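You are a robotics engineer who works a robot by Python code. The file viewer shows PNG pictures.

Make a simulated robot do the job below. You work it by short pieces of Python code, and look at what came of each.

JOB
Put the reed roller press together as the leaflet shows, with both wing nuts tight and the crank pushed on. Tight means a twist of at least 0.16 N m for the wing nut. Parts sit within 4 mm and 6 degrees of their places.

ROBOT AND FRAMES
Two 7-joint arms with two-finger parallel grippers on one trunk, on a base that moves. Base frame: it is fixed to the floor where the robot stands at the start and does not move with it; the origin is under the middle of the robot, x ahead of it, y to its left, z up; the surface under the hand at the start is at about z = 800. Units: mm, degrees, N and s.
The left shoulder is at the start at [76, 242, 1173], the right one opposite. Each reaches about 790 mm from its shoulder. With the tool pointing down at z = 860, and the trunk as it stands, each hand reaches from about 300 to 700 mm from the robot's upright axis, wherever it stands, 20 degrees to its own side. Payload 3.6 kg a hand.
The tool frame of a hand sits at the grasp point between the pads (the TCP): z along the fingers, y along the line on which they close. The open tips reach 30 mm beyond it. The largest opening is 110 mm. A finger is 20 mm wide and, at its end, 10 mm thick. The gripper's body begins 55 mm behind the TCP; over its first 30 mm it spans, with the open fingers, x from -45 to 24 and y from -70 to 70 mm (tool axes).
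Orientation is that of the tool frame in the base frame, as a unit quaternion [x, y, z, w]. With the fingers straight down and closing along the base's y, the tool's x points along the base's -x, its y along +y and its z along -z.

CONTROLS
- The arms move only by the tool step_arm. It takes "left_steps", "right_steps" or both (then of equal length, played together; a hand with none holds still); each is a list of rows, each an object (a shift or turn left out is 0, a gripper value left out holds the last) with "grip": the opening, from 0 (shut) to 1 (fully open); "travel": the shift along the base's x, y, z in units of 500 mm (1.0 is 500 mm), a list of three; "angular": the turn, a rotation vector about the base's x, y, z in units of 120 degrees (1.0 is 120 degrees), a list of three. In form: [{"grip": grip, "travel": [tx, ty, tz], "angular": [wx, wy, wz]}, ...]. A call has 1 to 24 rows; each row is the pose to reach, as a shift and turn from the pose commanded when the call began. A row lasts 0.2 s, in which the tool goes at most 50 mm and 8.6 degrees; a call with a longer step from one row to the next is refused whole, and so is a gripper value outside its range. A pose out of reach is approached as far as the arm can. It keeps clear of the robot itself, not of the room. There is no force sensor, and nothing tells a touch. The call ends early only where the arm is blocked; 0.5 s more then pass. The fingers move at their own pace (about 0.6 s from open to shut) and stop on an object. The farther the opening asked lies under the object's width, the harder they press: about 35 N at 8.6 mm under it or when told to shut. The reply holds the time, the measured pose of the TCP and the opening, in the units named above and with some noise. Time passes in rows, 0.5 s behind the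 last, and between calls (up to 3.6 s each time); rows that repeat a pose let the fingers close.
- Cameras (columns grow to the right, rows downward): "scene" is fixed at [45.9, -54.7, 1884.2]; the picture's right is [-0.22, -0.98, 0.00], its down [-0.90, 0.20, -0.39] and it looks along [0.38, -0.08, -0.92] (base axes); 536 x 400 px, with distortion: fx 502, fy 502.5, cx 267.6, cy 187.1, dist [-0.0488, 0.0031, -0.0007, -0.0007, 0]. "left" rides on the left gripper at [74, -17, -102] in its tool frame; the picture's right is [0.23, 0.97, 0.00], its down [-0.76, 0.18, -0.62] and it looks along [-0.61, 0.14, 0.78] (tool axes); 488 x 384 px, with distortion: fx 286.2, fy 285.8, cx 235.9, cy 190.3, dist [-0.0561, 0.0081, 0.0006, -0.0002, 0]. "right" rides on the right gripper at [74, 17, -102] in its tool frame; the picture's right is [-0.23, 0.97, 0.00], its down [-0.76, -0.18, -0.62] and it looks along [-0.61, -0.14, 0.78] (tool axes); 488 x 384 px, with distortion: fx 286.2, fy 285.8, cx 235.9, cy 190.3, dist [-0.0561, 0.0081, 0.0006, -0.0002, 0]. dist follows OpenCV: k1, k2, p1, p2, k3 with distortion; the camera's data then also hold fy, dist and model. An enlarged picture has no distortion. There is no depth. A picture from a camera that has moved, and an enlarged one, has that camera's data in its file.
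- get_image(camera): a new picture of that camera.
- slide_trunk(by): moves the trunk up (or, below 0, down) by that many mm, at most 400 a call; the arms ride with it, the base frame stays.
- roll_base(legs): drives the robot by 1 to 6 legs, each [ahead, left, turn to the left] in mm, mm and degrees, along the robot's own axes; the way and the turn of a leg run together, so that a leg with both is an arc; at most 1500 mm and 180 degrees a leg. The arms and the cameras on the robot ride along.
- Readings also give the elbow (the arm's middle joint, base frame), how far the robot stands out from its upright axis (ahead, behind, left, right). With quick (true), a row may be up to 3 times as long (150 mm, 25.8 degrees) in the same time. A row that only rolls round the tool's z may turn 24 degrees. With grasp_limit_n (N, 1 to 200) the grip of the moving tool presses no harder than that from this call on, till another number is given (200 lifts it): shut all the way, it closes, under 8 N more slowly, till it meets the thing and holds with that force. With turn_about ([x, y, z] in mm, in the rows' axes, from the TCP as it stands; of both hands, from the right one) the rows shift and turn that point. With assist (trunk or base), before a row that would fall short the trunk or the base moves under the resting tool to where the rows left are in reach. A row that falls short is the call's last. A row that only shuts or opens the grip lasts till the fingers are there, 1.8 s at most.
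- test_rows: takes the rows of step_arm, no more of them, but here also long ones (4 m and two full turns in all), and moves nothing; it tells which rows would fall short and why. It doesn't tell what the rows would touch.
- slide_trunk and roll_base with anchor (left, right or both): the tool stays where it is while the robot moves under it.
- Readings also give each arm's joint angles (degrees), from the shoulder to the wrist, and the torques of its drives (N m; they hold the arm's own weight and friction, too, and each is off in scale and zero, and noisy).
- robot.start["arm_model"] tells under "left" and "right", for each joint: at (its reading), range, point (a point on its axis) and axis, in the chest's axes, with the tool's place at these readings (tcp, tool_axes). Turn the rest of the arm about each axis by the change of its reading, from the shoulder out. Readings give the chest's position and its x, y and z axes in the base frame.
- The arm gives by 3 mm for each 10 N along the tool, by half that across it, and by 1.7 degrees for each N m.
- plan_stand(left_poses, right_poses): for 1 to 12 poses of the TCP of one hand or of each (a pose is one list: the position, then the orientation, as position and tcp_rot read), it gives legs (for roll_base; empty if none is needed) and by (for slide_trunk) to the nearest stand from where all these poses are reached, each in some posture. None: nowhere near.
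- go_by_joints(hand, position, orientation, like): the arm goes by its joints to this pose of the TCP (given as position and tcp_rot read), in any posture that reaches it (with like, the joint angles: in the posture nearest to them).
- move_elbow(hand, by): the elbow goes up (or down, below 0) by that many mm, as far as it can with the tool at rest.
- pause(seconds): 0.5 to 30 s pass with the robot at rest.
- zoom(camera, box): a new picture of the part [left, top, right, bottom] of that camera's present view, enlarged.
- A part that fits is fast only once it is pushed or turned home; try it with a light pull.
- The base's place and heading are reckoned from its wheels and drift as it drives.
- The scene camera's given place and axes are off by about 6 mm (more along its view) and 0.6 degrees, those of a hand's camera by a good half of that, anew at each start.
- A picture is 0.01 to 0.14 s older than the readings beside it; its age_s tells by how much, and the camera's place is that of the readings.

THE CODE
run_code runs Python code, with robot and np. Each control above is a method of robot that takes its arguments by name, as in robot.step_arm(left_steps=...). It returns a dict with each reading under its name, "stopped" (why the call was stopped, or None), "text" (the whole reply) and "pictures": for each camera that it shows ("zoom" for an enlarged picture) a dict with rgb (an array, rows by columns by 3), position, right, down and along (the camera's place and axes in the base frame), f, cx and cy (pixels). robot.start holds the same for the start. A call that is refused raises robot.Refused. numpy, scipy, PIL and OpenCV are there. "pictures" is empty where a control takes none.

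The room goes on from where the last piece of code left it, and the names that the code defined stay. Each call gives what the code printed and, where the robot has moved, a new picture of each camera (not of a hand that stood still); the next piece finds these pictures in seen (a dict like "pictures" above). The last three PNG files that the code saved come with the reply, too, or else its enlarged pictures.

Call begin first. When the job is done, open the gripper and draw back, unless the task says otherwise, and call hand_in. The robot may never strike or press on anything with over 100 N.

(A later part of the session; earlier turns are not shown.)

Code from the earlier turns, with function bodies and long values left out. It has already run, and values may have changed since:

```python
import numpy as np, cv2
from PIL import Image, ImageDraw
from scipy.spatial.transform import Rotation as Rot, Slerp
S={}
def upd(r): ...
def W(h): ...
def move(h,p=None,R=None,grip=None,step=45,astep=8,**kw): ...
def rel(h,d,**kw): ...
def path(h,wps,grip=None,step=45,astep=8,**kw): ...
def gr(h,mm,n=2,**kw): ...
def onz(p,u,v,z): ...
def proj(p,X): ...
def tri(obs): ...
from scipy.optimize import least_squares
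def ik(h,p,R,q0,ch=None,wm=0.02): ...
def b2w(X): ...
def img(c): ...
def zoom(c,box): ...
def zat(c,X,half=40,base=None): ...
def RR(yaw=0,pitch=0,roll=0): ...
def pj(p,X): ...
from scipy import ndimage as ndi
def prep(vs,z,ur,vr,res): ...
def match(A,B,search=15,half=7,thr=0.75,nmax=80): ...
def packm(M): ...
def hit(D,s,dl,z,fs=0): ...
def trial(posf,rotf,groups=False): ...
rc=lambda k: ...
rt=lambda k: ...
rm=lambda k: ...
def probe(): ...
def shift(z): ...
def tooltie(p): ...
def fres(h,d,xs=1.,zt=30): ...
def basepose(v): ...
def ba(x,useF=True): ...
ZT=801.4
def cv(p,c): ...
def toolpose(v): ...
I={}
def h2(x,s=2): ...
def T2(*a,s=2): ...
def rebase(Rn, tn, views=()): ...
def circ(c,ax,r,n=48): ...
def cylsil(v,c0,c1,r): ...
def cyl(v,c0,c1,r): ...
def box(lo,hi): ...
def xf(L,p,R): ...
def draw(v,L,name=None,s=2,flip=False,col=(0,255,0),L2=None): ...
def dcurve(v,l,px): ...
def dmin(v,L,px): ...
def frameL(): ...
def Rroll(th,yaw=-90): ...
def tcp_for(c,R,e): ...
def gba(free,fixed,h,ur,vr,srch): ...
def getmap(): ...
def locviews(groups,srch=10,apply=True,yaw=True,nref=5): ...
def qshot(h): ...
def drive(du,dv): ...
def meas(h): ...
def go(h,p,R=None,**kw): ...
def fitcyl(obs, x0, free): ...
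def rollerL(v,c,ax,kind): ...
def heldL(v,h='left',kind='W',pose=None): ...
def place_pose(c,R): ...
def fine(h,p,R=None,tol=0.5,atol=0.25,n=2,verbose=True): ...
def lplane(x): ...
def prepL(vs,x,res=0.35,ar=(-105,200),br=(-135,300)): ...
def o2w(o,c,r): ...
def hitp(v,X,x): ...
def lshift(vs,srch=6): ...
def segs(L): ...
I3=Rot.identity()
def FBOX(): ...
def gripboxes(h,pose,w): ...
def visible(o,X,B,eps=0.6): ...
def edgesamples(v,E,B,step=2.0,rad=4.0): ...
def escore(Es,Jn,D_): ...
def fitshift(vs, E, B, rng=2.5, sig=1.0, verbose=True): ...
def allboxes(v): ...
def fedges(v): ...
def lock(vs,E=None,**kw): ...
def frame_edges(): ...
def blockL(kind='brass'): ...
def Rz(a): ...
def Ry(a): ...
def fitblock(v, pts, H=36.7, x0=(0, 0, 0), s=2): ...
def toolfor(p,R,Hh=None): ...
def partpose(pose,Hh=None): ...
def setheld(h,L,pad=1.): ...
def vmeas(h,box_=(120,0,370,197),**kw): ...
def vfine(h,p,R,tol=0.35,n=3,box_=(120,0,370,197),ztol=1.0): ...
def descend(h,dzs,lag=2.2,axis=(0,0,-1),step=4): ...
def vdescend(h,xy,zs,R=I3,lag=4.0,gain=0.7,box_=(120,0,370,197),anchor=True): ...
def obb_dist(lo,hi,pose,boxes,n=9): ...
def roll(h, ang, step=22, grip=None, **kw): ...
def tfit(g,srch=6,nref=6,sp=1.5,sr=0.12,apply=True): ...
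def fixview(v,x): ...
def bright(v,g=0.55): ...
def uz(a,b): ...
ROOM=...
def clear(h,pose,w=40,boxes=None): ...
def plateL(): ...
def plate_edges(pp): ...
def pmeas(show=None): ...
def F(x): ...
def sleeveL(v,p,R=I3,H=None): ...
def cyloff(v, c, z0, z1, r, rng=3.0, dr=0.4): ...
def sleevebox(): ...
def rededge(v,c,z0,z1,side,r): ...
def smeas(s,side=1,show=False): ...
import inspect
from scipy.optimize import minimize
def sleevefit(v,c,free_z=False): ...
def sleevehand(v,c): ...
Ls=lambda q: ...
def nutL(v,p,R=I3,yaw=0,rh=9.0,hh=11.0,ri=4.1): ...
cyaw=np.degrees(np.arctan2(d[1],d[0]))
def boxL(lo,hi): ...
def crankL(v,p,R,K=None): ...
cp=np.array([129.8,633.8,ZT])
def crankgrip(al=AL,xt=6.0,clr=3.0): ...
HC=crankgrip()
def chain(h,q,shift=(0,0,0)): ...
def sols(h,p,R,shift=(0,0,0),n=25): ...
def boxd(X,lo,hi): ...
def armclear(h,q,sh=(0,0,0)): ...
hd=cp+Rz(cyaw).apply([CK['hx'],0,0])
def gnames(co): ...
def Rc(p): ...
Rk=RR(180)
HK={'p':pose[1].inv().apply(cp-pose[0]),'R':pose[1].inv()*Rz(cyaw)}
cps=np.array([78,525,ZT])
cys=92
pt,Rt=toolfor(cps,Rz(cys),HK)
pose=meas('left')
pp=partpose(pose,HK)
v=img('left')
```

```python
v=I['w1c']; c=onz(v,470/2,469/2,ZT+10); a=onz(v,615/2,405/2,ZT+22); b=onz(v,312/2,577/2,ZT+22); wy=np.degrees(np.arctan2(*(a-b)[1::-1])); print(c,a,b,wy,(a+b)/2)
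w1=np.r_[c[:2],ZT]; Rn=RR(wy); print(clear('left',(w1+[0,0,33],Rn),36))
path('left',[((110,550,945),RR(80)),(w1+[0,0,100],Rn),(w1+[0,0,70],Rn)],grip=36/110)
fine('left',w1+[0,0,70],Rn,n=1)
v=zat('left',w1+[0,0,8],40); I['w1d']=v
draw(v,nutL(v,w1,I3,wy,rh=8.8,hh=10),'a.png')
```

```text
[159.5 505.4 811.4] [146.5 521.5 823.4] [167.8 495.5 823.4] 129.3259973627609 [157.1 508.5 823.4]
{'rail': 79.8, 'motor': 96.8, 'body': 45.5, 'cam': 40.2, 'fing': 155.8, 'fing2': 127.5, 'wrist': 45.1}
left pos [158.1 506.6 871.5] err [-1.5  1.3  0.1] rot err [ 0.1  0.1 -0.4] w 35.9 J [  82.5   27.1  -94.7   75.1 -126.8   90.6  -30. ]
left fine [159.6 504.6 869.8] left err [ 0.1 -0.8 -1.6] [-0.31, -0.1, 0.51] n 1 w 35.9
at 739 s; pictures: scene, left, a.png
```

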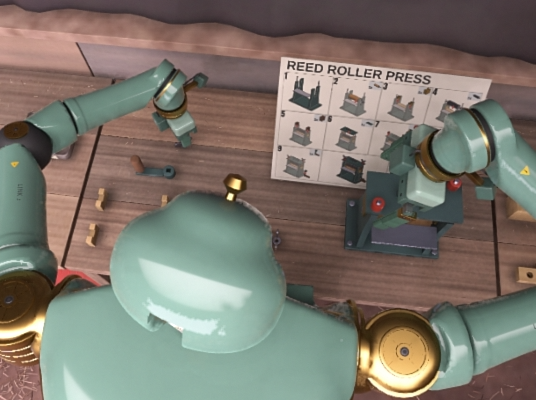

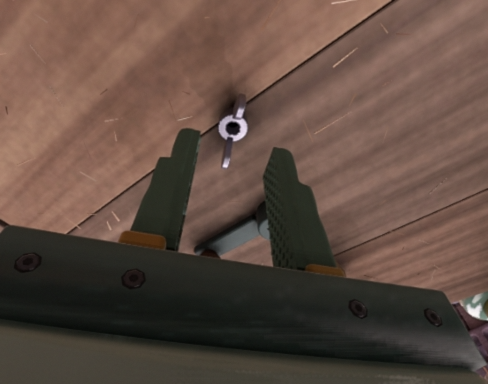

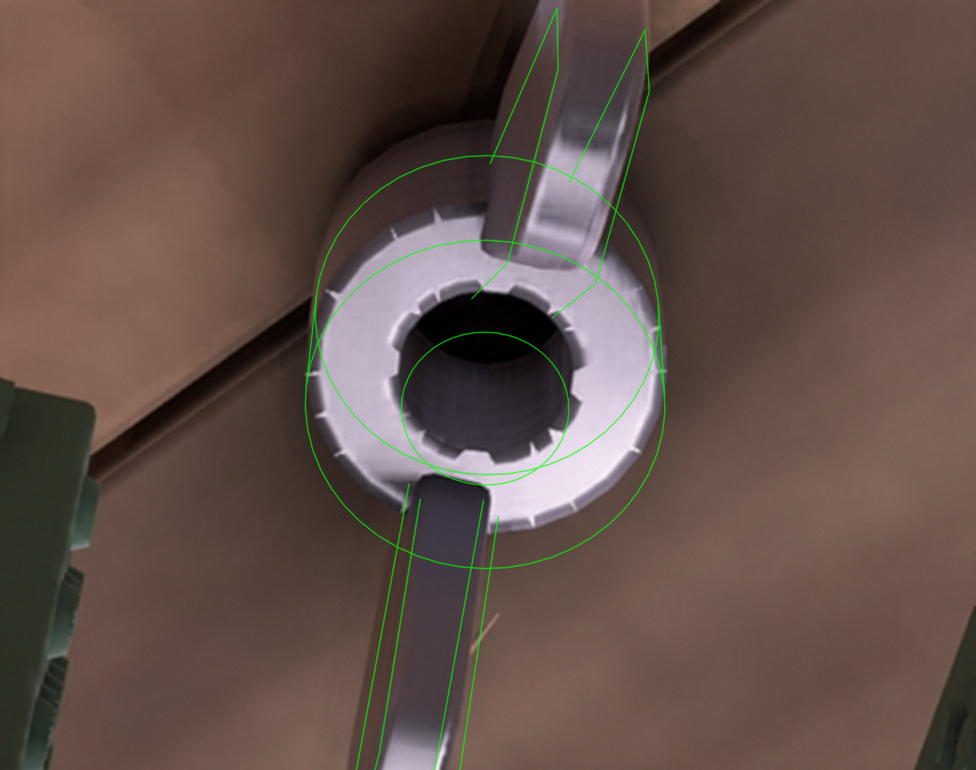

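```python
NK=dict(rh=8.8,hh=10.0,ri=4.15)
def edgemap(v,sig=1.2):
    f=np.log(v['rgb'].astype(np.float32)+12); gx=ndi.gaussian_filter(f,(sig,sig,0),order=(0,1,0)); gy=ndi.gaussian_filter(f,(sig,sig,0),order=(1,0,0)); return gx,gy
def curvescore(G,uv,cap=0.03):
    t=np.gradient(uv,axis=0); t/=np.linalg.norm(t,axis=1)[:,None]+1e-9; n=np.c_[-t[:,1],t[:,0]]
    mx=uv[:,0].astype(np.float32)[None];my=uv[:,1].astype(np.float32)[None]
    gx=cv2.remap(G[0],mx,my,cv2.INTER_LINEAR)[0]; gy=cv2.remap(G[1],mx,my,cv2.INTER_LINEAR)[0]
    g=np.linalg.norm(gx*n[:,:1]+gy*n[:,1:],axis=1); return np.sqrt(g/cap+1e-6)
def nutcurves(v,p,R,K=NK):
    # visible arcs of the hub, leaving out the wings' sectors (wings along the nut's x)
    cam=R.inv().apply(v['position']-p); az=np.arctan2(cam[1],cam[0]); out=[]
    def arc(r,z,a0,a1,n=24): a=np.radians(np.linspace(a0,a1,n)); return p+R.apply(np.c_[r*np.cos(a),r*np.sin(a),np.full(n,z)])
    for s in (0,180): out+= [arc(K['rh']-0.1,K['hh']-0.3,s+25,s+155),arc(K['ri'],K['hh']-0.2,s+25,s+155,16)]
    az=np.degrees(az); out+=[arc(K['rh']-0.1,0.2,az+25,az+75,12),arc(K['rh']-0.1,0.2,az-75,az-25,12)]
    return out
def nutfit(v,p,R,free=2,rng=2.5,K=NK):
    p=np.array(p,float); B=np.array([R.apply([1.,0,0]),R.apply([0,1.,0]),(p-v['position'])/np.linalg.norm(p-v['position'])])
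    def sc(x,G): return np.concatenate([curvescore(G,np.array(proj(v,c))) for c in nutcurves(v,p+np.array(x)@B[:len(x)],R,K)]).mean()
    G=edgemap(v,2.0); gs=np.arange(-rng,rng+.01,0.25); x=max(((a,b) for a in gs for b in gs),key=lambda x:sc(x,G))
    G=edgemap(v,1.3); x=np.r_[x,0][:free]
    r=minimize(lambda x:-sc(x,G),x,method='Nelder-Mead',options=dict(initial_simplex=x+np.vstack([np.zeros(free),np.diag([.2,.2,1.5][:free])]),xatol=0.01,fatol=1e-4))
    return p+r.x@B[:free],-r.fun
v=I['w1d']; q1,s1=nutfit(v,w1,Rz(wy),rng=3); print(q1,s1,nutfit(v,q1,Rz(wy),3,0.5))
move('left',q1+[0,0,42],Rn,step=15,verbose=False); fine('left',q1+[0,0,36],Rn,n=2)
v=zat('left',q1+[0,0,8],42); I['w1e']=v; q2,s2=nutfit(v,q1,Rz(wy),rng=3); print(q2,s2,nutfit(v,q2,Rz(wy),3,0.5)); print(tri([(I['w1d'],*proj(I['w1d'],np.array([q1+[0,0,10]]))[0]),(v,*proj(v,np.array([q2+[0,0,10]]))[0])]))
draw(v,nutL(v,q2,I3,wy,rh=8.8,hh=10),'a.png')
```

```text
[161.  504.2 801.4] 2.5903140054548097 (array([161.5, 503.9, 802.6]), np.float64(2.6449458683099945))
left fine [161.2 504.2 838. ] left err [ 0.2 -0.   0.6] [-0.23, -0.09, 0.02] n 2 w 35.9
[161.7 503.9 801.4] 2.4824179253333174 (array([161.9, 503.8, 801.6]), np.float64(2.490996240160029))
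(array([158.9, 506.1, 805.6]), [0.09, 0.09])
at 743 s; pictures: scene, left, a.png
```

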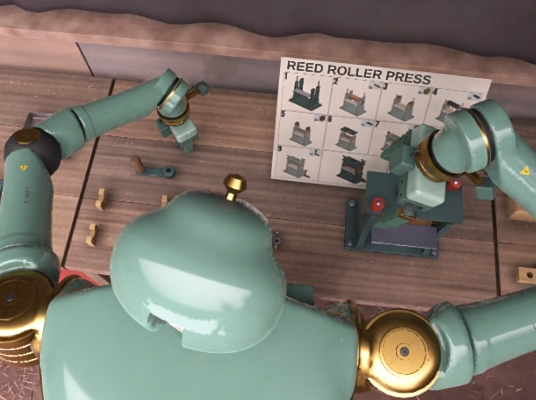

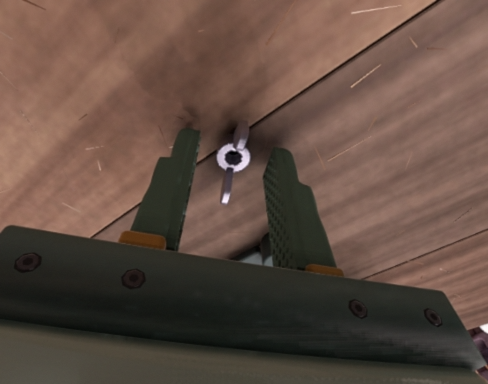

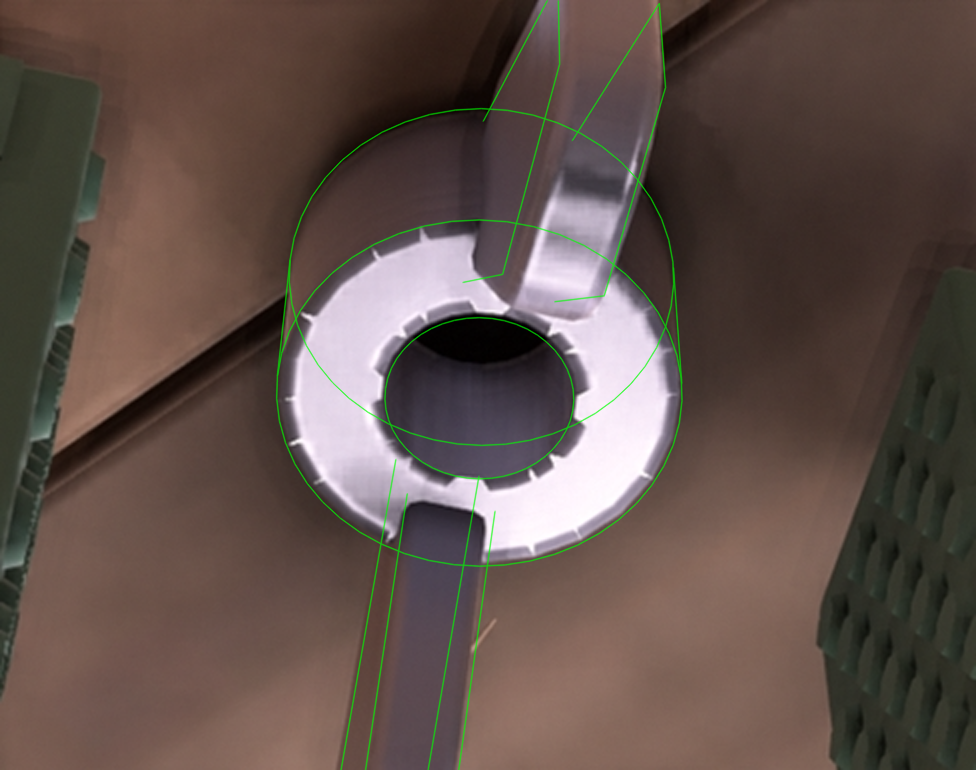

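```python
def inhand(v,p,R): 
    pose=toolpose(v); return pose[1].inv().apply(p-pose[0])
for i in range(3):
    rel('left',(q2+[0,0,33.0]-meas('left')[0])*(1 if i==0 else 0.6),verbose=False); upd(robot.pause(seconds=0.7))
    v=zat('left',q1+[0,0,8],42); q2,s2=nutfit(v,q2,Rz(wy),rng=2); ih=inhand(v,q2,None); print(ih,s2)
    if abs(ih[0])<0.4 and abs(ih[2]-33)<0.8: break
gr('left',22,n=2); gr('left',0,n=3); upd(robot.pause(seconds=0.5))
v=zat('left',q1+[0,0,8],42); q2,s2=nutfit(v,q2,Rz(wy),rng=2); ih=inhand(v,q2,None); print('gripped',ih,s2)
H_={'p':ih,'R':toolpose(v)[1].inv()*Rz(wy)}
rel('left',[0,0,50],step=15); upd(robot.pause(seconds=0.5))
pp=partpose(meas('left')); v=zat('left',pp[0]+[0,0,8],42); I['t10']=v; q3,s3=nutfit(v,*pp,rng=1.5); print(inhand(v,q3,None),s3, inhand(v,nutfit(v,q3,pp[1],3,0.5)[0],None))
draw(v,nutL(v,q3,pp[1],0,rh=8.8,hh=10),'a.png')
```

```text
[ 0.   0.1 32.5] 2.4085373521169755
left pos [161.7 503.6 832.7] err [-0.  -0.3 -1.7] rot err [ 0.1  0.  -0. ] w 22.0 J [  78.3   24.5  -94.5   69.4 -127.    86.1  -30.1]
left pos [161.1 503.4 833.1] err [-0.6 -0.5 -1.3] rot err [ 0.1  0.  -0. ] w 17.0 J [  78.4   24.6  -94.6   69.6 -127.    86.2  -30. ]
gripped [-0.5 -0.3 32.4] 2.105165636990645
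left pos [160.3 505.7 883.5] err [-1.4  1.8 -0.9] rot err [ 0.1  0.  -0. ] w 17.0 J [  83.9   27.2  -94.6   75.6 -125.9   91.5  -29.7]
[-1.   0.2 32.4] 1.6626541353502875 [-2.6  0.6 35.4]
at 748 s; pictures: scene, left, a.png
```

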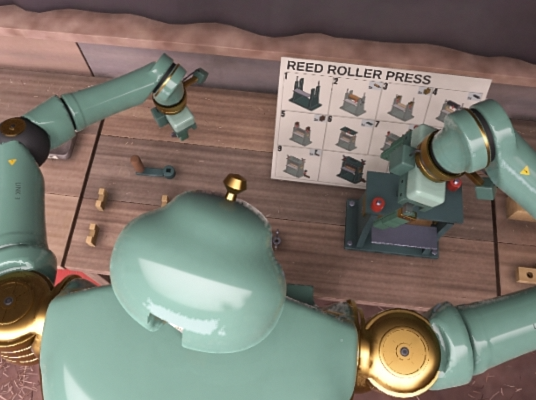

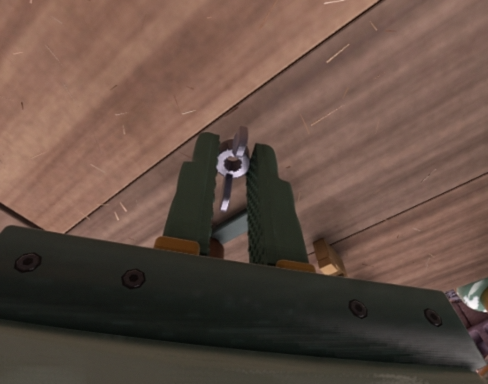

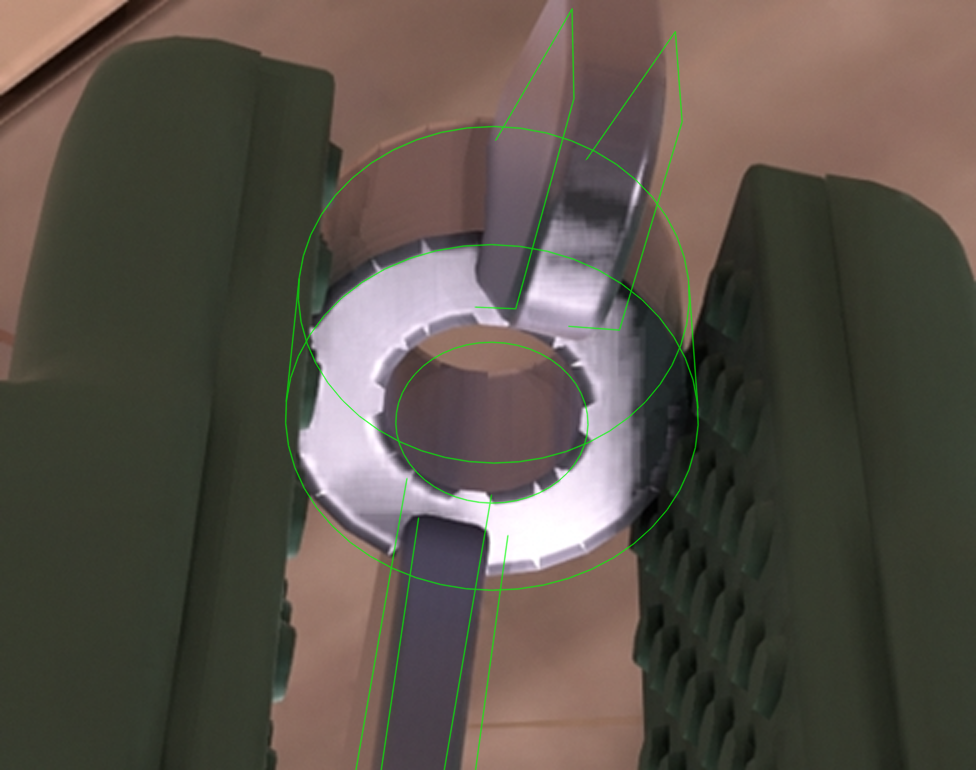

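```python
H_['p']=np.array([-0.3,-0.2,32.4]); H_['R']=RR(0).inv()
path('left',[((120,480,980),RR(140)),((0,390,1080),RR(180))])
drive(-3,-160)
ga,gb=qshot('left'),qshot('right'); locviews([ga,gb],srch=12)
print('base',b2w(np.r_[S['robot x, y, heading'][:2],0]), meas('left')[0], meas('right')[0])
Image.fromarray(np.zeros((4,4,3),np.uint8)).save('a.png')
```

```text
left pos [   0.7  393.3 1078.6] err [ 0.7  3.3 -1.4] rot err [-0.4  0.1  0.1] w 17.0 J [  96.4   23.7  -78.7  114.4 -129.4  124.4   45.9]
base [-383.3  164.5    0. ] -18.1
matches 87 median shift [-1.6, 0.01, 0.0]
matches 80 median shift [-1.49, 2.95, 0.0]
fix [-1.43, 0.14, -0.25] at [-49.6 227.9 801.4] inl 82 / 167 med 0.88
base [-385.  166.    0.] [  -4.3  233.3 1078.2] [ -61.   -78.7 1167. ]
at 754 s; pictures: scene, right, left
```

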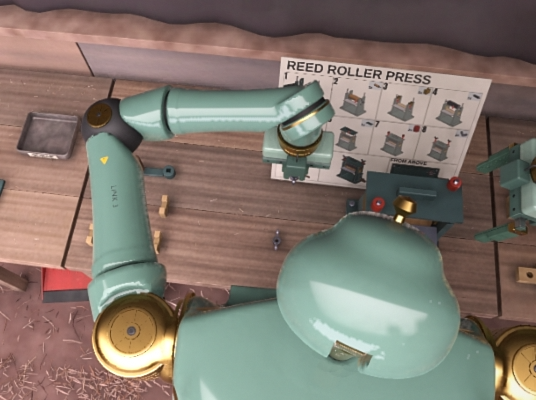

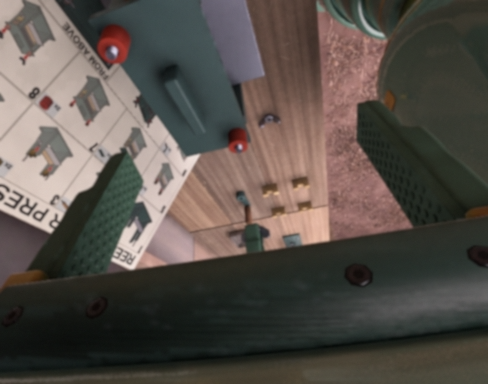

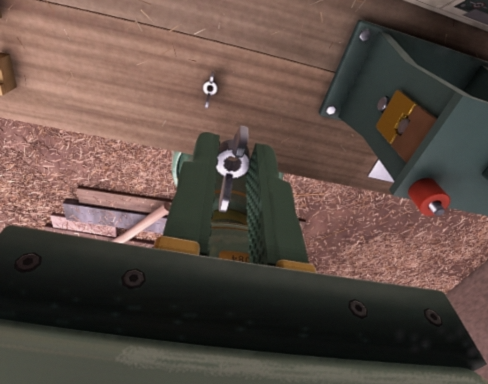

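```python
RCF=Rot.from_matrix(np.array([[0,0,-1],[1,0,0],[0,-1,0]],float).T)
def Rv(a): return Rot.from_euler('y',a,degrees=True)
pcf=np.array([0,-89,900.5])
q0=np.array(S['right_joint angles'])
for th in (0,-15):
  for off in (0,-35):
    pt,Rt=toolfor(pcf+[0,off,0],Rv(th)*RCF,HC); q,e=ik('right',pt,Rt,q0); pts,ax=chain('right',q)
    print(th,off,pt,q.round(0),round(e,1),'wrist',pts[5],'elbow',pts[3],clear('right',(pt,Rt),27))
print(np.degrees((Rv(0)*RCF*HC['R'].inv()*RR(90,38).inv()).as_rotvec()))
s=zoom('scene',[402,100,536,300]); Image.fromarray(cv2.resize(s['rgb'],None,fx=1.5,fy=1.5)).save('a.png')
print([k for k in I if I[k].get('cam')=='right'])
```

```text
0 0 [   0.  -118.3  918.1] [ 47.  78. -61. 112. -88.  66.  91.] 0.0 wrist [  -0.  -235.3 1067.9] elbow [-240.2 -372.  1153.7] {'rail': 43.7, 'motor': 26.2, 'body': 49.8, 'cam': 54.6, 'fing': 11.3, 'fing2': 11.3, 'wrist': 5.0}
0 -35 [   0.  -153.3  918.1] [ 43.  81. -58. 108. -84.  69.  83.] 0.0 wrist [  -0.  -270.2 1067.9] elbow [-251.9 -376.5 1163. ] {'rail': 49.6, 'motor': 61.2, 'body': 17.1, 'cam': 54.0, 'fing': 43.7, 'fing2': 43.7, 'wrist': 5.0}
-15 0 [  -4.6 -118.3  917.5] [ 32.  84. -53. 120. -87.  45.  91.] 0.0 wrist [ -43.4 -235.3 1062.2] elbow [-268.3 -380.8 1171.7] {'rail': 41.9, 'motor': 26.2, 'body': 49.4, 'cam': 68.2, 'fing': 13.0, 'fing2': 8.4, 'wrist': 40.1}
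-15 -35 [  -4.6 -153.3  917.5] [ 24.  88. -45. 116. -77.  46.  79.] 0.0 wrist [ -43.4 -270.2 1062.2] elbow [-278.2 -383.9 1187.6] {'rail': 49.9, 'motor': 61.2, 'body': 19.8, 'cam': 61.9, 'fing': 44.5, 'fing2': 43.1, 'wrist': 29.3}
[0. 0. 0.]
['g1', 'g1z', 'h2', 's1', 'k2', 'k3', 's2', 's3', 'sq1']
at 754 s; pictures: a.png
```

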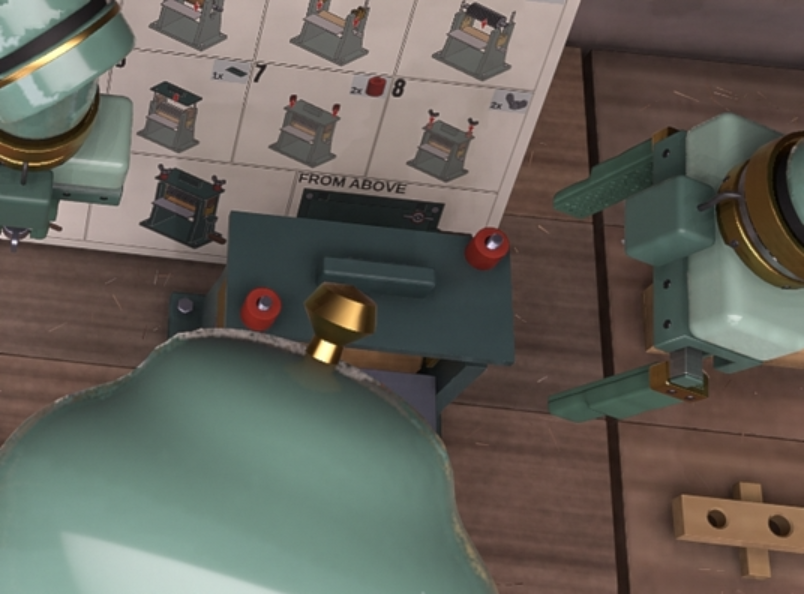

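```python
path('right',[((-70,-100,1170),RR(130,5)),((-80,-130,1170),RR(210,5)),((-80,-160,1150),RR(285,25))])
upd(robot.pause(seconds=0.6)); I['rk1']=zoom('right',[0,0,488,250])
move('right',(-130,-290,1130),RR(315,30)); upd(robot.pause(seconds=0.6)); I['rk2']=zoom('right',[0,0,488,250])
RK=boxL((55,-500,ZT),(105,-275,1110))
draw(bright(I['rk1'],0.8),RK,'a.png',flip=True);draw(bright(I['rk2'],0.8),RK,'b.png',flip=True)
```

```text
right pos [ -79.1 -160.9 1150.7] err [ 0.9 -0.9  0.7] rot err [0.1 0.  0.2] w 109.7 J [ 142.9   68.7 -110.5  143.8 -135.   146.4  -92.9]
Traceback (most recent call last):
  File "code167", line 3, in <module>
    move('right',(-130,-290,1130),RR(315,30)); upd(robot.pause(seconds=0.6)); I['rk2']=zoom('right',[0,0,488,250])
    ~~~~^^^^^^^^^^^^^^^^^^^^^^^^^^^^^^^^^^^^^
  File "code12", line 11, in play
    if 'would fall short' in t: raise Short(t)
                                ^^^^^^^^^^^^^^
Short: right hand would fall short: row 1, 2, 3, 4 (row 1: joint 4 at its end (1 is at the shoulder); short by 32.0 mm and 7.0 degrees; the last pose is in reach with the trunk moved by -100.0 mm; with assist the robot looks for a place from which the rows are in reach)
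at 761 s; pictures: scene, right, 1982_zoom.png
```

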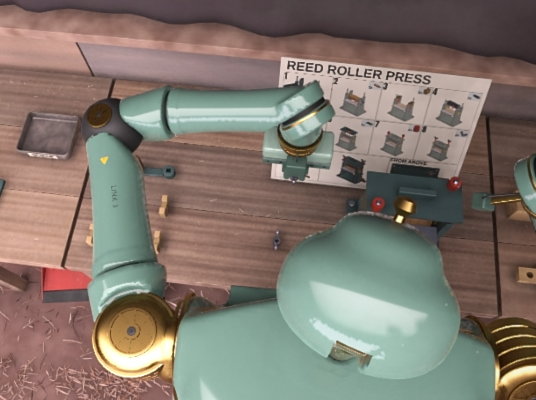

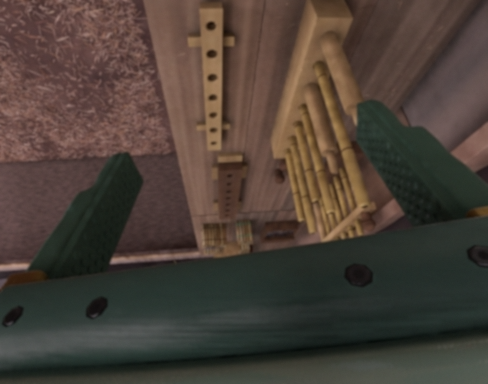

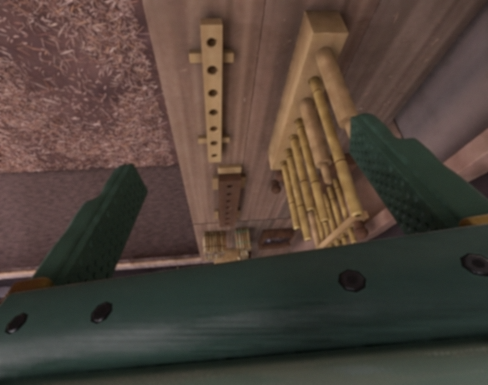

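```python
move('right',(-50,-170,1150),RR(305,22)); upd(robot.pause(seconds=0.6)); I['rk2']=zoom('right',[60,0,428,290])
move('right',(40,-130,1170),RR(280,22)); upd(robot.pause(seconds=0.6)); I['rk3']=zoom('right',[60,0,428,290])
RK=boxL((55,-500,ZT),(105,-275,1110))
draw(bright(I['rk2'],0.8),RK,'a.png');draw(bright(I['rk3'],0.8),RK,'b.png')
```

```text
right pos [ -49.5 -170.6 1153. ] err [ 0.5 -0.6  3. ] rot err [-0.1 -0.   0.2] w 109.7 J [ 144.2   74.1 -111.6  140.9 -134.4  136.2 -112.8]
right pos [  39.5 -129.8 1172.2] err [-0.5  0.2  2.2] rot err [-0.3  0.  -0.2] w 109.7 J [ 134.    52.2 -108.9  115.7 -132.   137.7  -92.9]
at 764 s; pictures: scene, right, a.png, b.png
```

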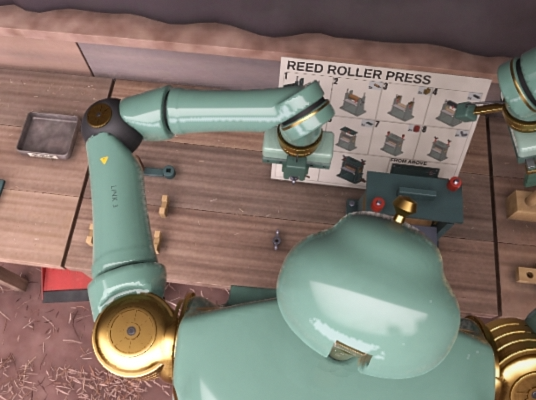

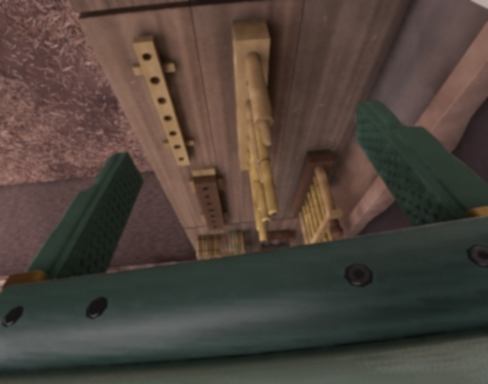

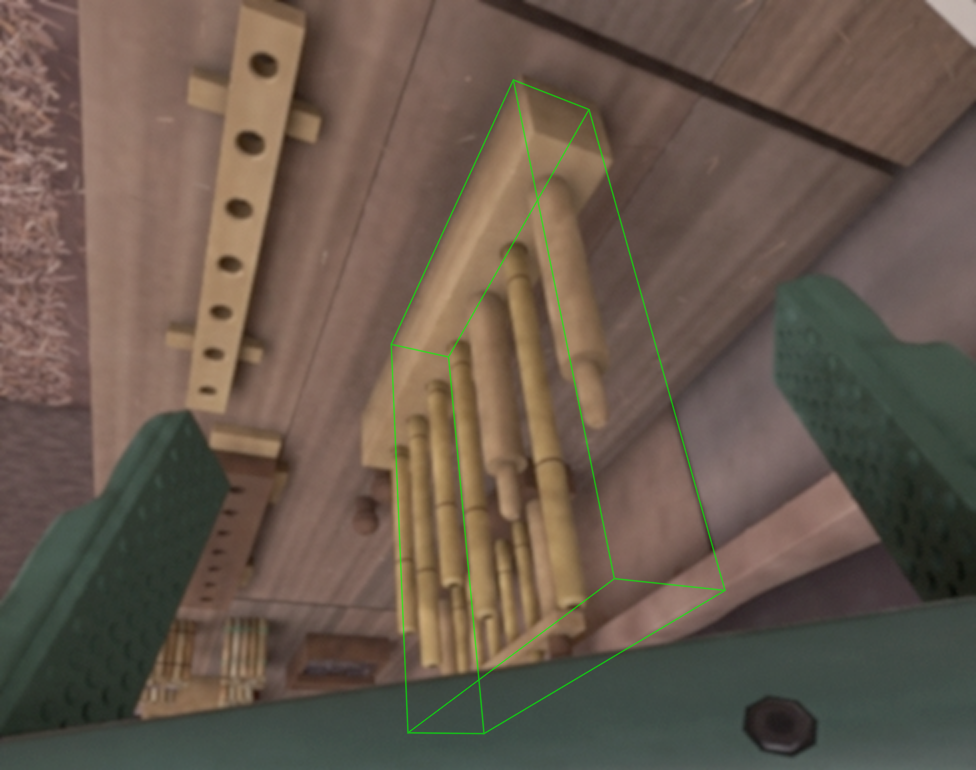

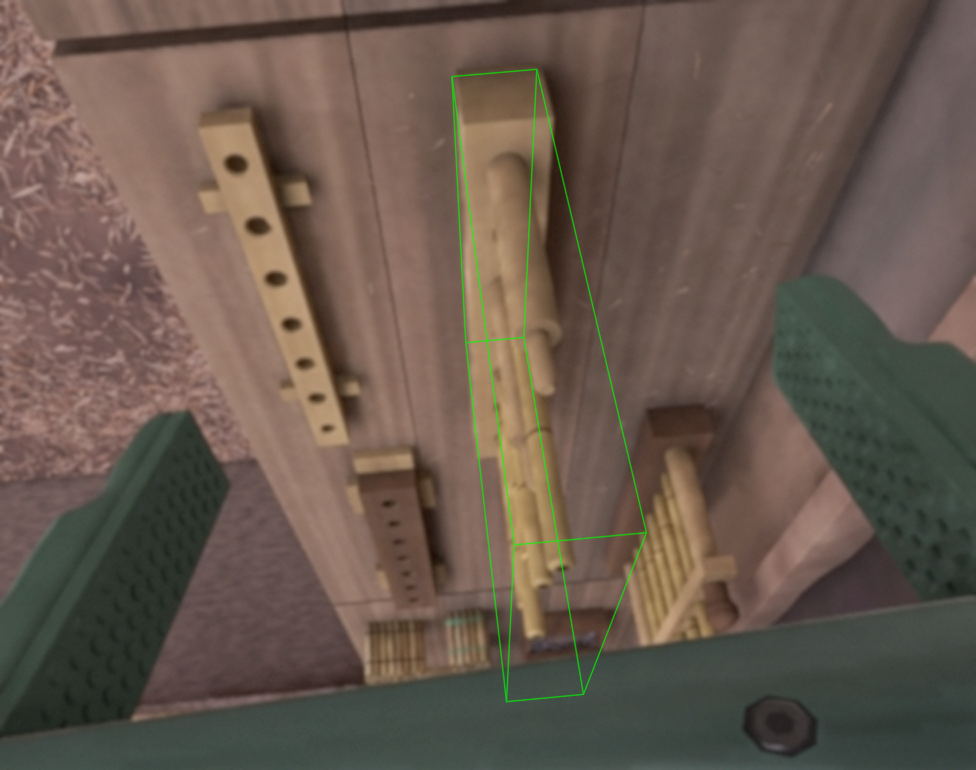

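```python
print(T2(('rk2',596,421),('rk3',546,387)))
print(T2(('rk2',586,362),('rk3',542,332)))
print(T2(('rk2',570,603),('rk3',560,567)))
print(T2(('rk2',531,134),('rk3',464,123)))
print(T2(('rk2',486,616),('rk3',542,583)))
```

```text
(array([  81.8, -299.8, 1017.3]), [0.05, 0.05])
(array([  85.1, -302.2,  979.9]), [0.59, 0.59])
(array([  81. , -344.4, 1089.1]), [0.39, 0.39])
(array([  58.4, -273.2,  851.7]), [0.64, 0.64])
(array([  81.6, -432.3, 1059.9]), [0.61, 0.61])
at 764 s; pictures: none, as the robot has not moved
```

```python
Z3=np.zeros(3)
ROOM[:]=ROOM[:3]+[(Z3,I3,np.array([55,-800,800.]),np.array([110,-271,854.])),(Z3,I3,np.array([68,-316,800.]),np.array([97,-287,1024.])),(Z3,I3,np.array([67,-800,800.]),np.array([97,-334,1096.])),(Z3,I3,np.array([-115,-800,800.]),np.array([-45,-265,850.]))]
for off in (0,-25,-35):
    pt,Rt=toolfor(pcf+[0,off,0],RCF,HC); print(off,clear('right',(pt,Rt),60))
Rq=RR(90,38); pq=np.array([-5,-150,960.]); print(clear('right',(pq,Rq),60))
wps=[((-40,-150,1170),RR(240,10)),((-60,-170,1160),RR(160,5)),((-50,-190,1130),RR(95,20)),((-30,-180,1040),RR(90,32)),(pq,Rq)]
for w_ in wps: print(clear('right',(np.array(w_[0],float),w_[1]),110))
path('right',wps[:3],grip=60/110)
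path('right',wps[3:],step=25)
upd(robot.pause(seconds=0.7)); z=zat('right',[0,-100,900.5],30); I['sq2']=z
def sqL(th,c=(0,900.5),a=5.0,v0=-89,v1=-106,v2=-109,a2=3.6):
    T=lambda X:Rv(th).apply(np.array(X,float))+[c[0],0,c[1]]
    ring=lambda a,v:[[a,v,a],[-a,v,a],[-a,v,-a],[a,v,-a],[a,v,a]]
    return [T(ring(a,v0)),T(ring(a,v1)),T(ring(a2,v2))]+[T([[sx*a,v0,sz*a],[sx*a,v1,sz*a],[sx*a2,v2,sz*a2]]) for sx in (1,-1) for sz in (1,-1)]
draw(bright(z,0.7),sqL(25),'a.png',flip=True)
```

```text
0 {'rail': 43.7, 'motor': 26.2, 'body': 49.8, 'cam': 69.9, 'fing': 13.0, 'fing2': 13.0, 'wrist': 25.3}
-25 {'rail': 68.1, 'motor': 51.2, 'body': 39.1, 'cam': 67.0, 'fing': 35.4, 'fing2': 35.4, 'wrist': 17.4}
-35 {'rail': 61.6, 'motor': 61.2, 'body': 29.1, 'cam': 67.0, 'fing': 44.9, 'fing2': 44.9, 'wrist': 17.0}
{'rail': 65.0, 'motor': 67.4, 'body': 35.0, 'cam': 72.0, 'fing': 42.4, 'fing2': 40.0, 'wrist': 24.8}
{'rail': 197.3, 'motor': 207.5, 'body': 212.6, 'cam': 214.7, 'fing': 149.2, 'fing2': 151.3, 'wrist': 258.1}
{'rail': 191.0, 'motor': 213.3, 'body': 197.8, 'cam': 179.3, 'fing': 176.3, 'fing2': 120.9, 'wrist': 225.3}
{'rail': 139.7, 'motor': 188.8, 'body': 138.6, 'cam': 138.7, 'fing': 152.0, 'fing2': 118.3, 'wrist': 158.3}
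{'rail': 80.2, 'motor': 126.8, 'body': 70.6, 'cam': 96.5, 'fing': 81.1, 'fing2': 69.2, 'wrist': 69.4}
{'rail': 65.0, 'motor': 67.4, 'body': 35.0, 'cam': 72.0, 'fing': 48.4, 'fing2': 45.5, 'wrist': 24.8}
right pos [ -49.1 -188.3 1129.6] err [ 0.9  1.7 -0.4] rot err [-0.  -0.1  0.1] w 59.6 J [ 102.6   91.2  -75.8  122.8 -101.7  118.1   83.3]
right pos [  -5.6 -149.5  959.5] err [-0.6  0.5 -0.5] rot err [-0.1 -0.1 -0.2] w 59.6 J [ 81.6  85.4 -93.3 113.2 -79.1  68.3  85.6]
at 773 s; pictures: scene, right, a.png
```

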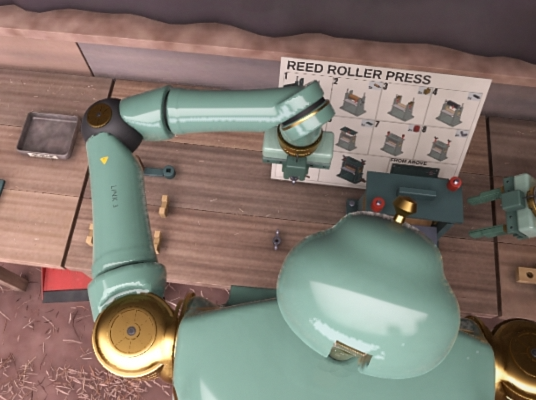

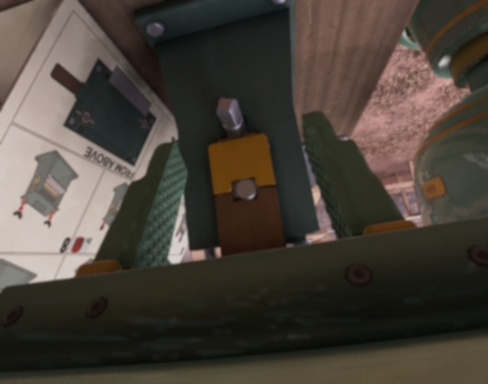

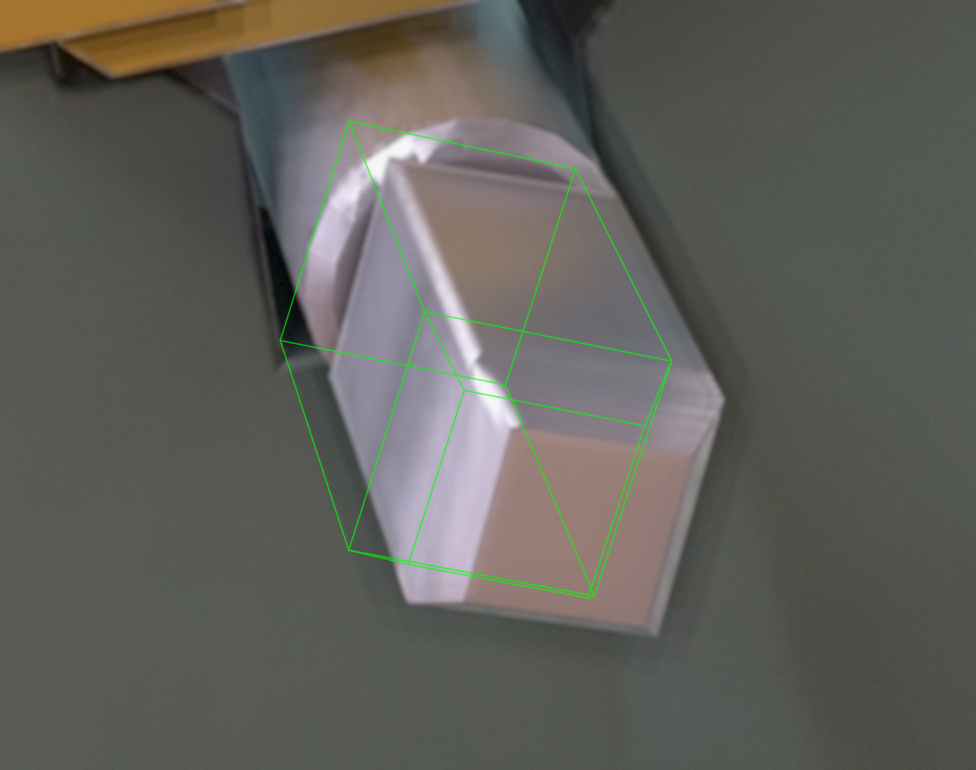

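```python
ql=np.array(S['left_joint angles']); pts,ax=chain('left',ql)
s=zoom('scene',[230,50,390,170])
L=[circ(pts[5]+ax[5]*k,ax[5],43) for k in (0,30,60)]; L2=[circ(pts[5]-ax[5]*k,ax[5],43) for k in (30,60)]
draw(s,L,'a.png',L2=L2)
qr=np.array(S['right_joint angles']); pr,ar=chain('right',qr); print(pts[5],ax[5],pr[5],ar[5],pr[3])
```

```text
[  -4.4  233.2 1266.3] [0.6 0.6 0.5] [  -6.3 -265.6 1108.7] [0.1 1.  0.1] [-257.4 -380.9 1195.1]
at 773 s; pictures: a.png
```

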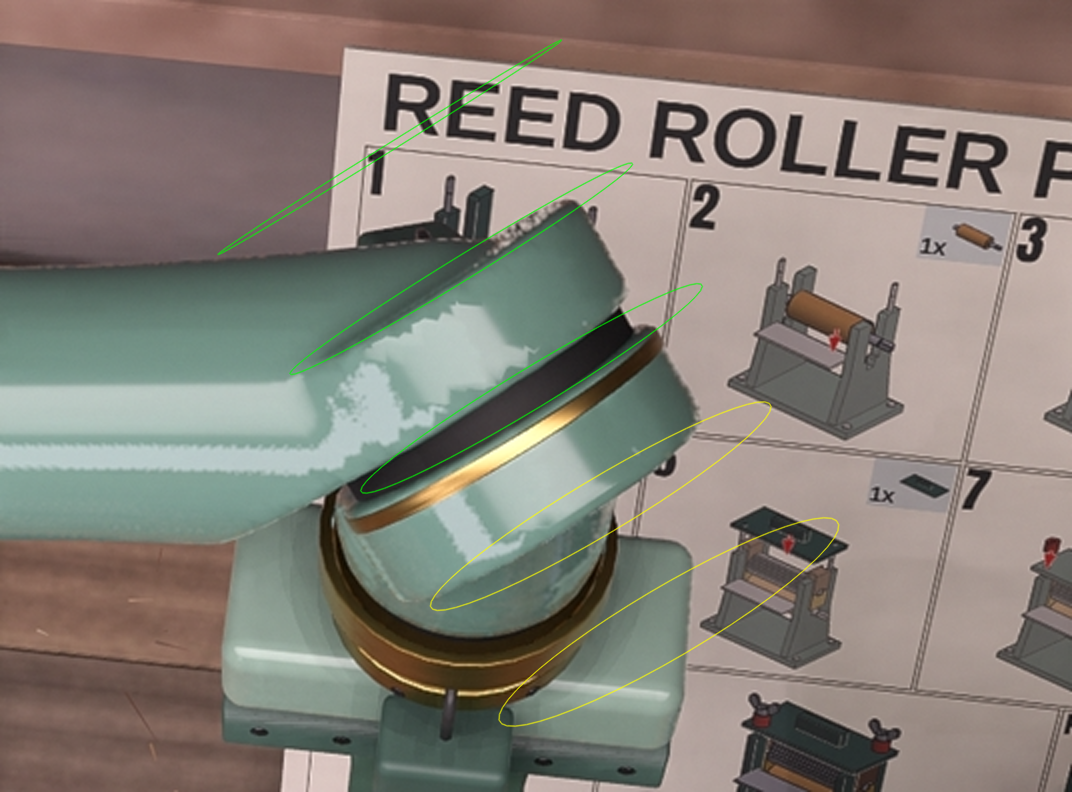

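```python
def unflip(v,x,y,s=2):
    H_i,W_i=v['rgb'].shape[:2]; return (W_i-1-h2(x,s),H_i-1-h2(y,s))
z=I['sq2']; print(z['rgb'].shape)
obs=[((-1,2,1),(514,431)),((1,2,1),(692,452)),((1,2,-1),(646,625)),((-1,2,-1),(469,602)),((-1,0,1),(395,160)),((1,0,1),(612,195)),((-1,0,-1),(331,378)),((1,1,1),(724,402)),((1,1,-1),(657,634)),((-1,1,-1),(409,602)),((-1,1,1),(475,362))]
def Fq(x):
    u,zc,th,a,a2,v1,v2=x; out=[]
    for (sx,k,sz),(px,py) in obs:
        aa=a2 if k==2 else a; X=Rv(th).apply([sx*aa,[-89,v1,v2][k],sz*aa])+[u,0,zc]; out+=list(proj(z,np.array([X]))[0]-unflip(z,px,py))
    return np.array(out)
r=least_squares(Fq,[1.5,899,21,5,3.6,-106,-109]); print(r.x.round(2),np.abs(r.fun).max()); SQ=r.x
draw(bright(z,0.7),sqL(SQ[2],SQ[:2],SQ[3],-89,SQ[5],SQ[6],SQ[4]),'a.png',flip=True,s=1)
vv=zoom('right',[120,0,370,197]); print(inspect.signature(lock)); p_=toolpose(vv)[0].copy(); d_=lock(vv); print(d_, toolpose(vv)[0]-p_)
```

```text
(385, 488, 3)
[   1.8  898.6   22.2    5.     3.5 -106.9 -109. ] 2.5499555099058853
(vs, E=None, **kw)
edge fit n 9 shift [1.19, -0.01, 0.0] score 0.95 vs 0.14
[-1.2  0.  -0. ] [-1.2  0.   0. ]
at 773 s; pictures: a.png
```

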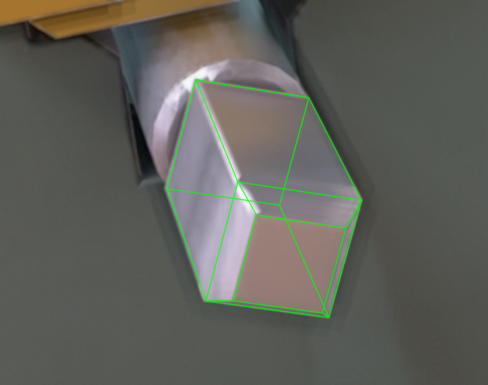

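```python
HS=crankgrip(57,xt=6.0,clr=3.0)
psq=np.array([1.8,-94.5,900.])
def sqpose(th,off=0,c=None): return toolfor((psq if c is None else c)+[0,off,0],Rv(th)*RCF,HS)
for th,off in [(22,-22),(22,0),(0,0),(0,-22)]: print(th,off,sqpose(th,off)[0],clear('right',sqpose(th,off),32))
pa,Ra=sqpose(22,0); za=Ra.apply([0,0,1.])
print(clear('right',(pa-30*za,Ra),32))
move('right',pa-30*za,Ra,grip=32/110,step=15)
move('right',pa-12*za,Ra,step=8,verbose=False); fine('right',pa-12*za,Ra,n=1)
z=zat('right',[1.8,-102,900],45); draw(bright(z,0.7),sqL(22.2,(1.8,900),5,-91.8,-109.7,-111.8,3.5),'a.png',flip=True)
```

```text
22 -22 [   9.  -144.2  917.8] {'rail': 62.6, 'motor': 45.8, 'body': 45.3, 'cam': 36.4, 'fing': 35.5, 'fing2': 38.6, 'wrist': 0.0}
22 0 [   9.  -122.2  917.8] {'rail': 40.6, 'motor': 23.8, 'body': 46.0, 'cam': 42.9, 'fing': 13.5, 'fing2': 18.5, 'wrist': 16.7}
0 0 [   1.8 -122.2  919.2] {'rail': 41.9, 'motor': 23.8, 'body': 46.7, 'cam': 68.2, 'fing': 16.4, 'fing2': 16.4, 'wrist': 35.1}
0 -22 [   1.8 -144.2  919.2] {'rail': 63.5, 'motor': 45.8, 'body': 45.3, 'cam': 65.2, 'fing': 36.7, 'fing2': 36.7, 'wrist': 20.6}
{'rail': 57.0, 'motor': 41.6, 'body': 51.0, 'cam': 28.6, 'fing': 29.8, 'fing2': 30.4, 'wrist': 16.9}
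right pos [  18.  -135.3  940. ] err [-0.4  3.3 -1.1] rot err [ 0.2  0.2 -0.2] w 31.7 J [ 83.3  69.  -95.1  96.1 -83.7  91.4  88.4]
right fine [  13.3 -129.5  926.1] left err [ 0.5 -0.7 -1. ] [0.06, 0.4, 0.34] n 1 w 31.7
at 778 s; pictures: scene, right, a.png
```

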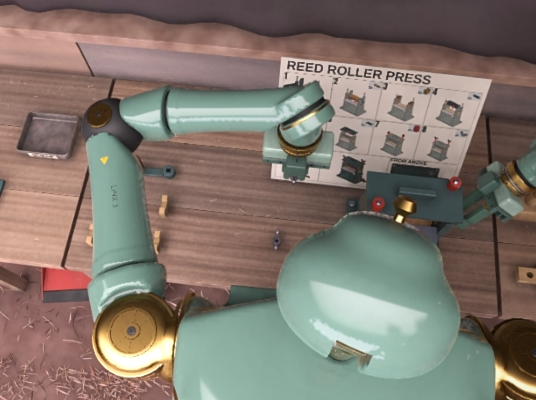

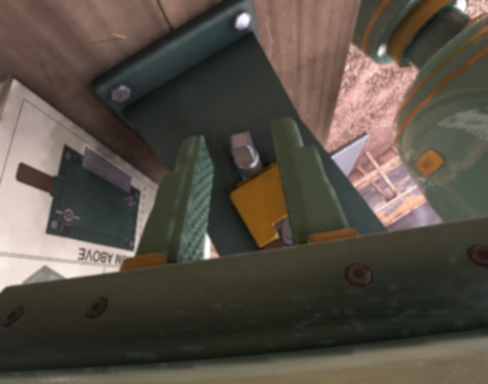

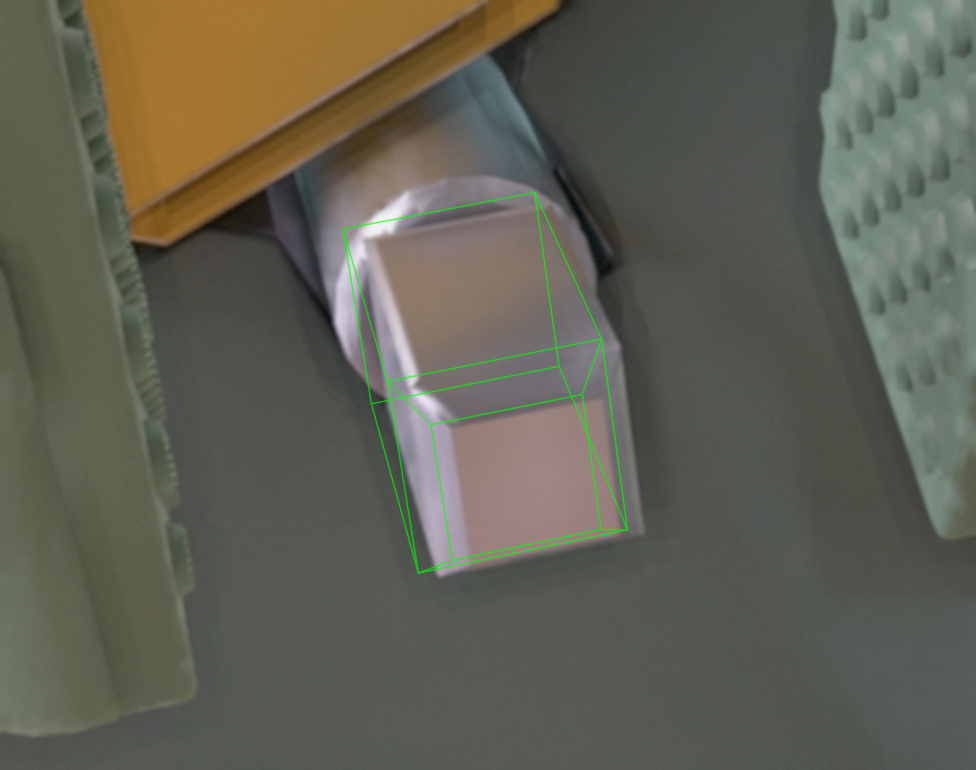

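```python
psq=np.array([2.8,-94.5,899.7]); pa,Ra=sqpose(22)
move('right',pa,Ra,step=6,verbose=False); fine('right',pa,Ra,n=1)
gr('right',16,n=2); gr('right',0,n=6,grasp_limit_n=14)
t0=np.array(S['right_joint torques']); print(t0, W('left'))
for th in (15,8,0):
    p_,R_=sqpose(th); move('right',p_,R_,step=5,astep=3,verbose=False); upd(robot.pause(seconds=0.5)); pm,Rm=meas('right')
    print(th,pm-p_,np.degrees((Rm*R_.inv()).as_rotvec()),np.array(S['right_joint torques'])-t0,W('right'))
gr('right',32,n=4); upd(robot.pause(seconds=0.5))
z=zat('right',[1.8,-102,900],45); I['sq3']=z; draw(bright(z,0.7),sqL(0,(2.8,899.7),5,-91.8,-109.7,-111.8,3.5),'a.png',flip=True)
```

```text
right fine [  10.8 -121.1  917.7] left err [0.8 1.1 0.2] [0.2, 0.04, 0.33] n 1 w 31.7
right pos [  10.4 -120.8  917.8] err [-0.4  0.3  0.1] rot err [-0.  -0.  -0.1] w 15.7 J [ 80.1  67.6 -95.3  97.2 -83.5  86.6  90.5]
right pos [  10.3 -120.5  918.8] err [-0.5  0.6  1.1] rot err [ 0.   0.2 -0. ] w 9.6 J [ 80.1  67.6 -95.3  97.1 -83.4  86.9  90.4]
[10.1  3.   7.1  1.   0.3 -0.2 -0. ] 17.0
15 [-1.2 -0.1 -0.2] [ 0.1  0.1 -0.1] [-0.6  1.6 -0.3 -1.3 -0.7  0.   0.1] 9.6
8 [-0.3  1.2  0.1] [ 0.1  0.  -0.2] [-1.5  1.6 -0.7 -0.5 -0.4  0.3  0. ] 9.6
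0 [-0.7  0.9  0.1] [0.2 0.  0.1] [-2.6  1.7 -1.  -1.2 -0.8 -0.2  0. ] 9.6
right pos [   2.7 -123.9  917.7] err [-0.1 -1.6 -1.2] rot err [0.2 0.  0.2] w 31.8 J [ 75.7  78.9 -92.2 113.3 -87.9  62.2  95.8]
at 789 s; pictures: scene, right, a.png
```

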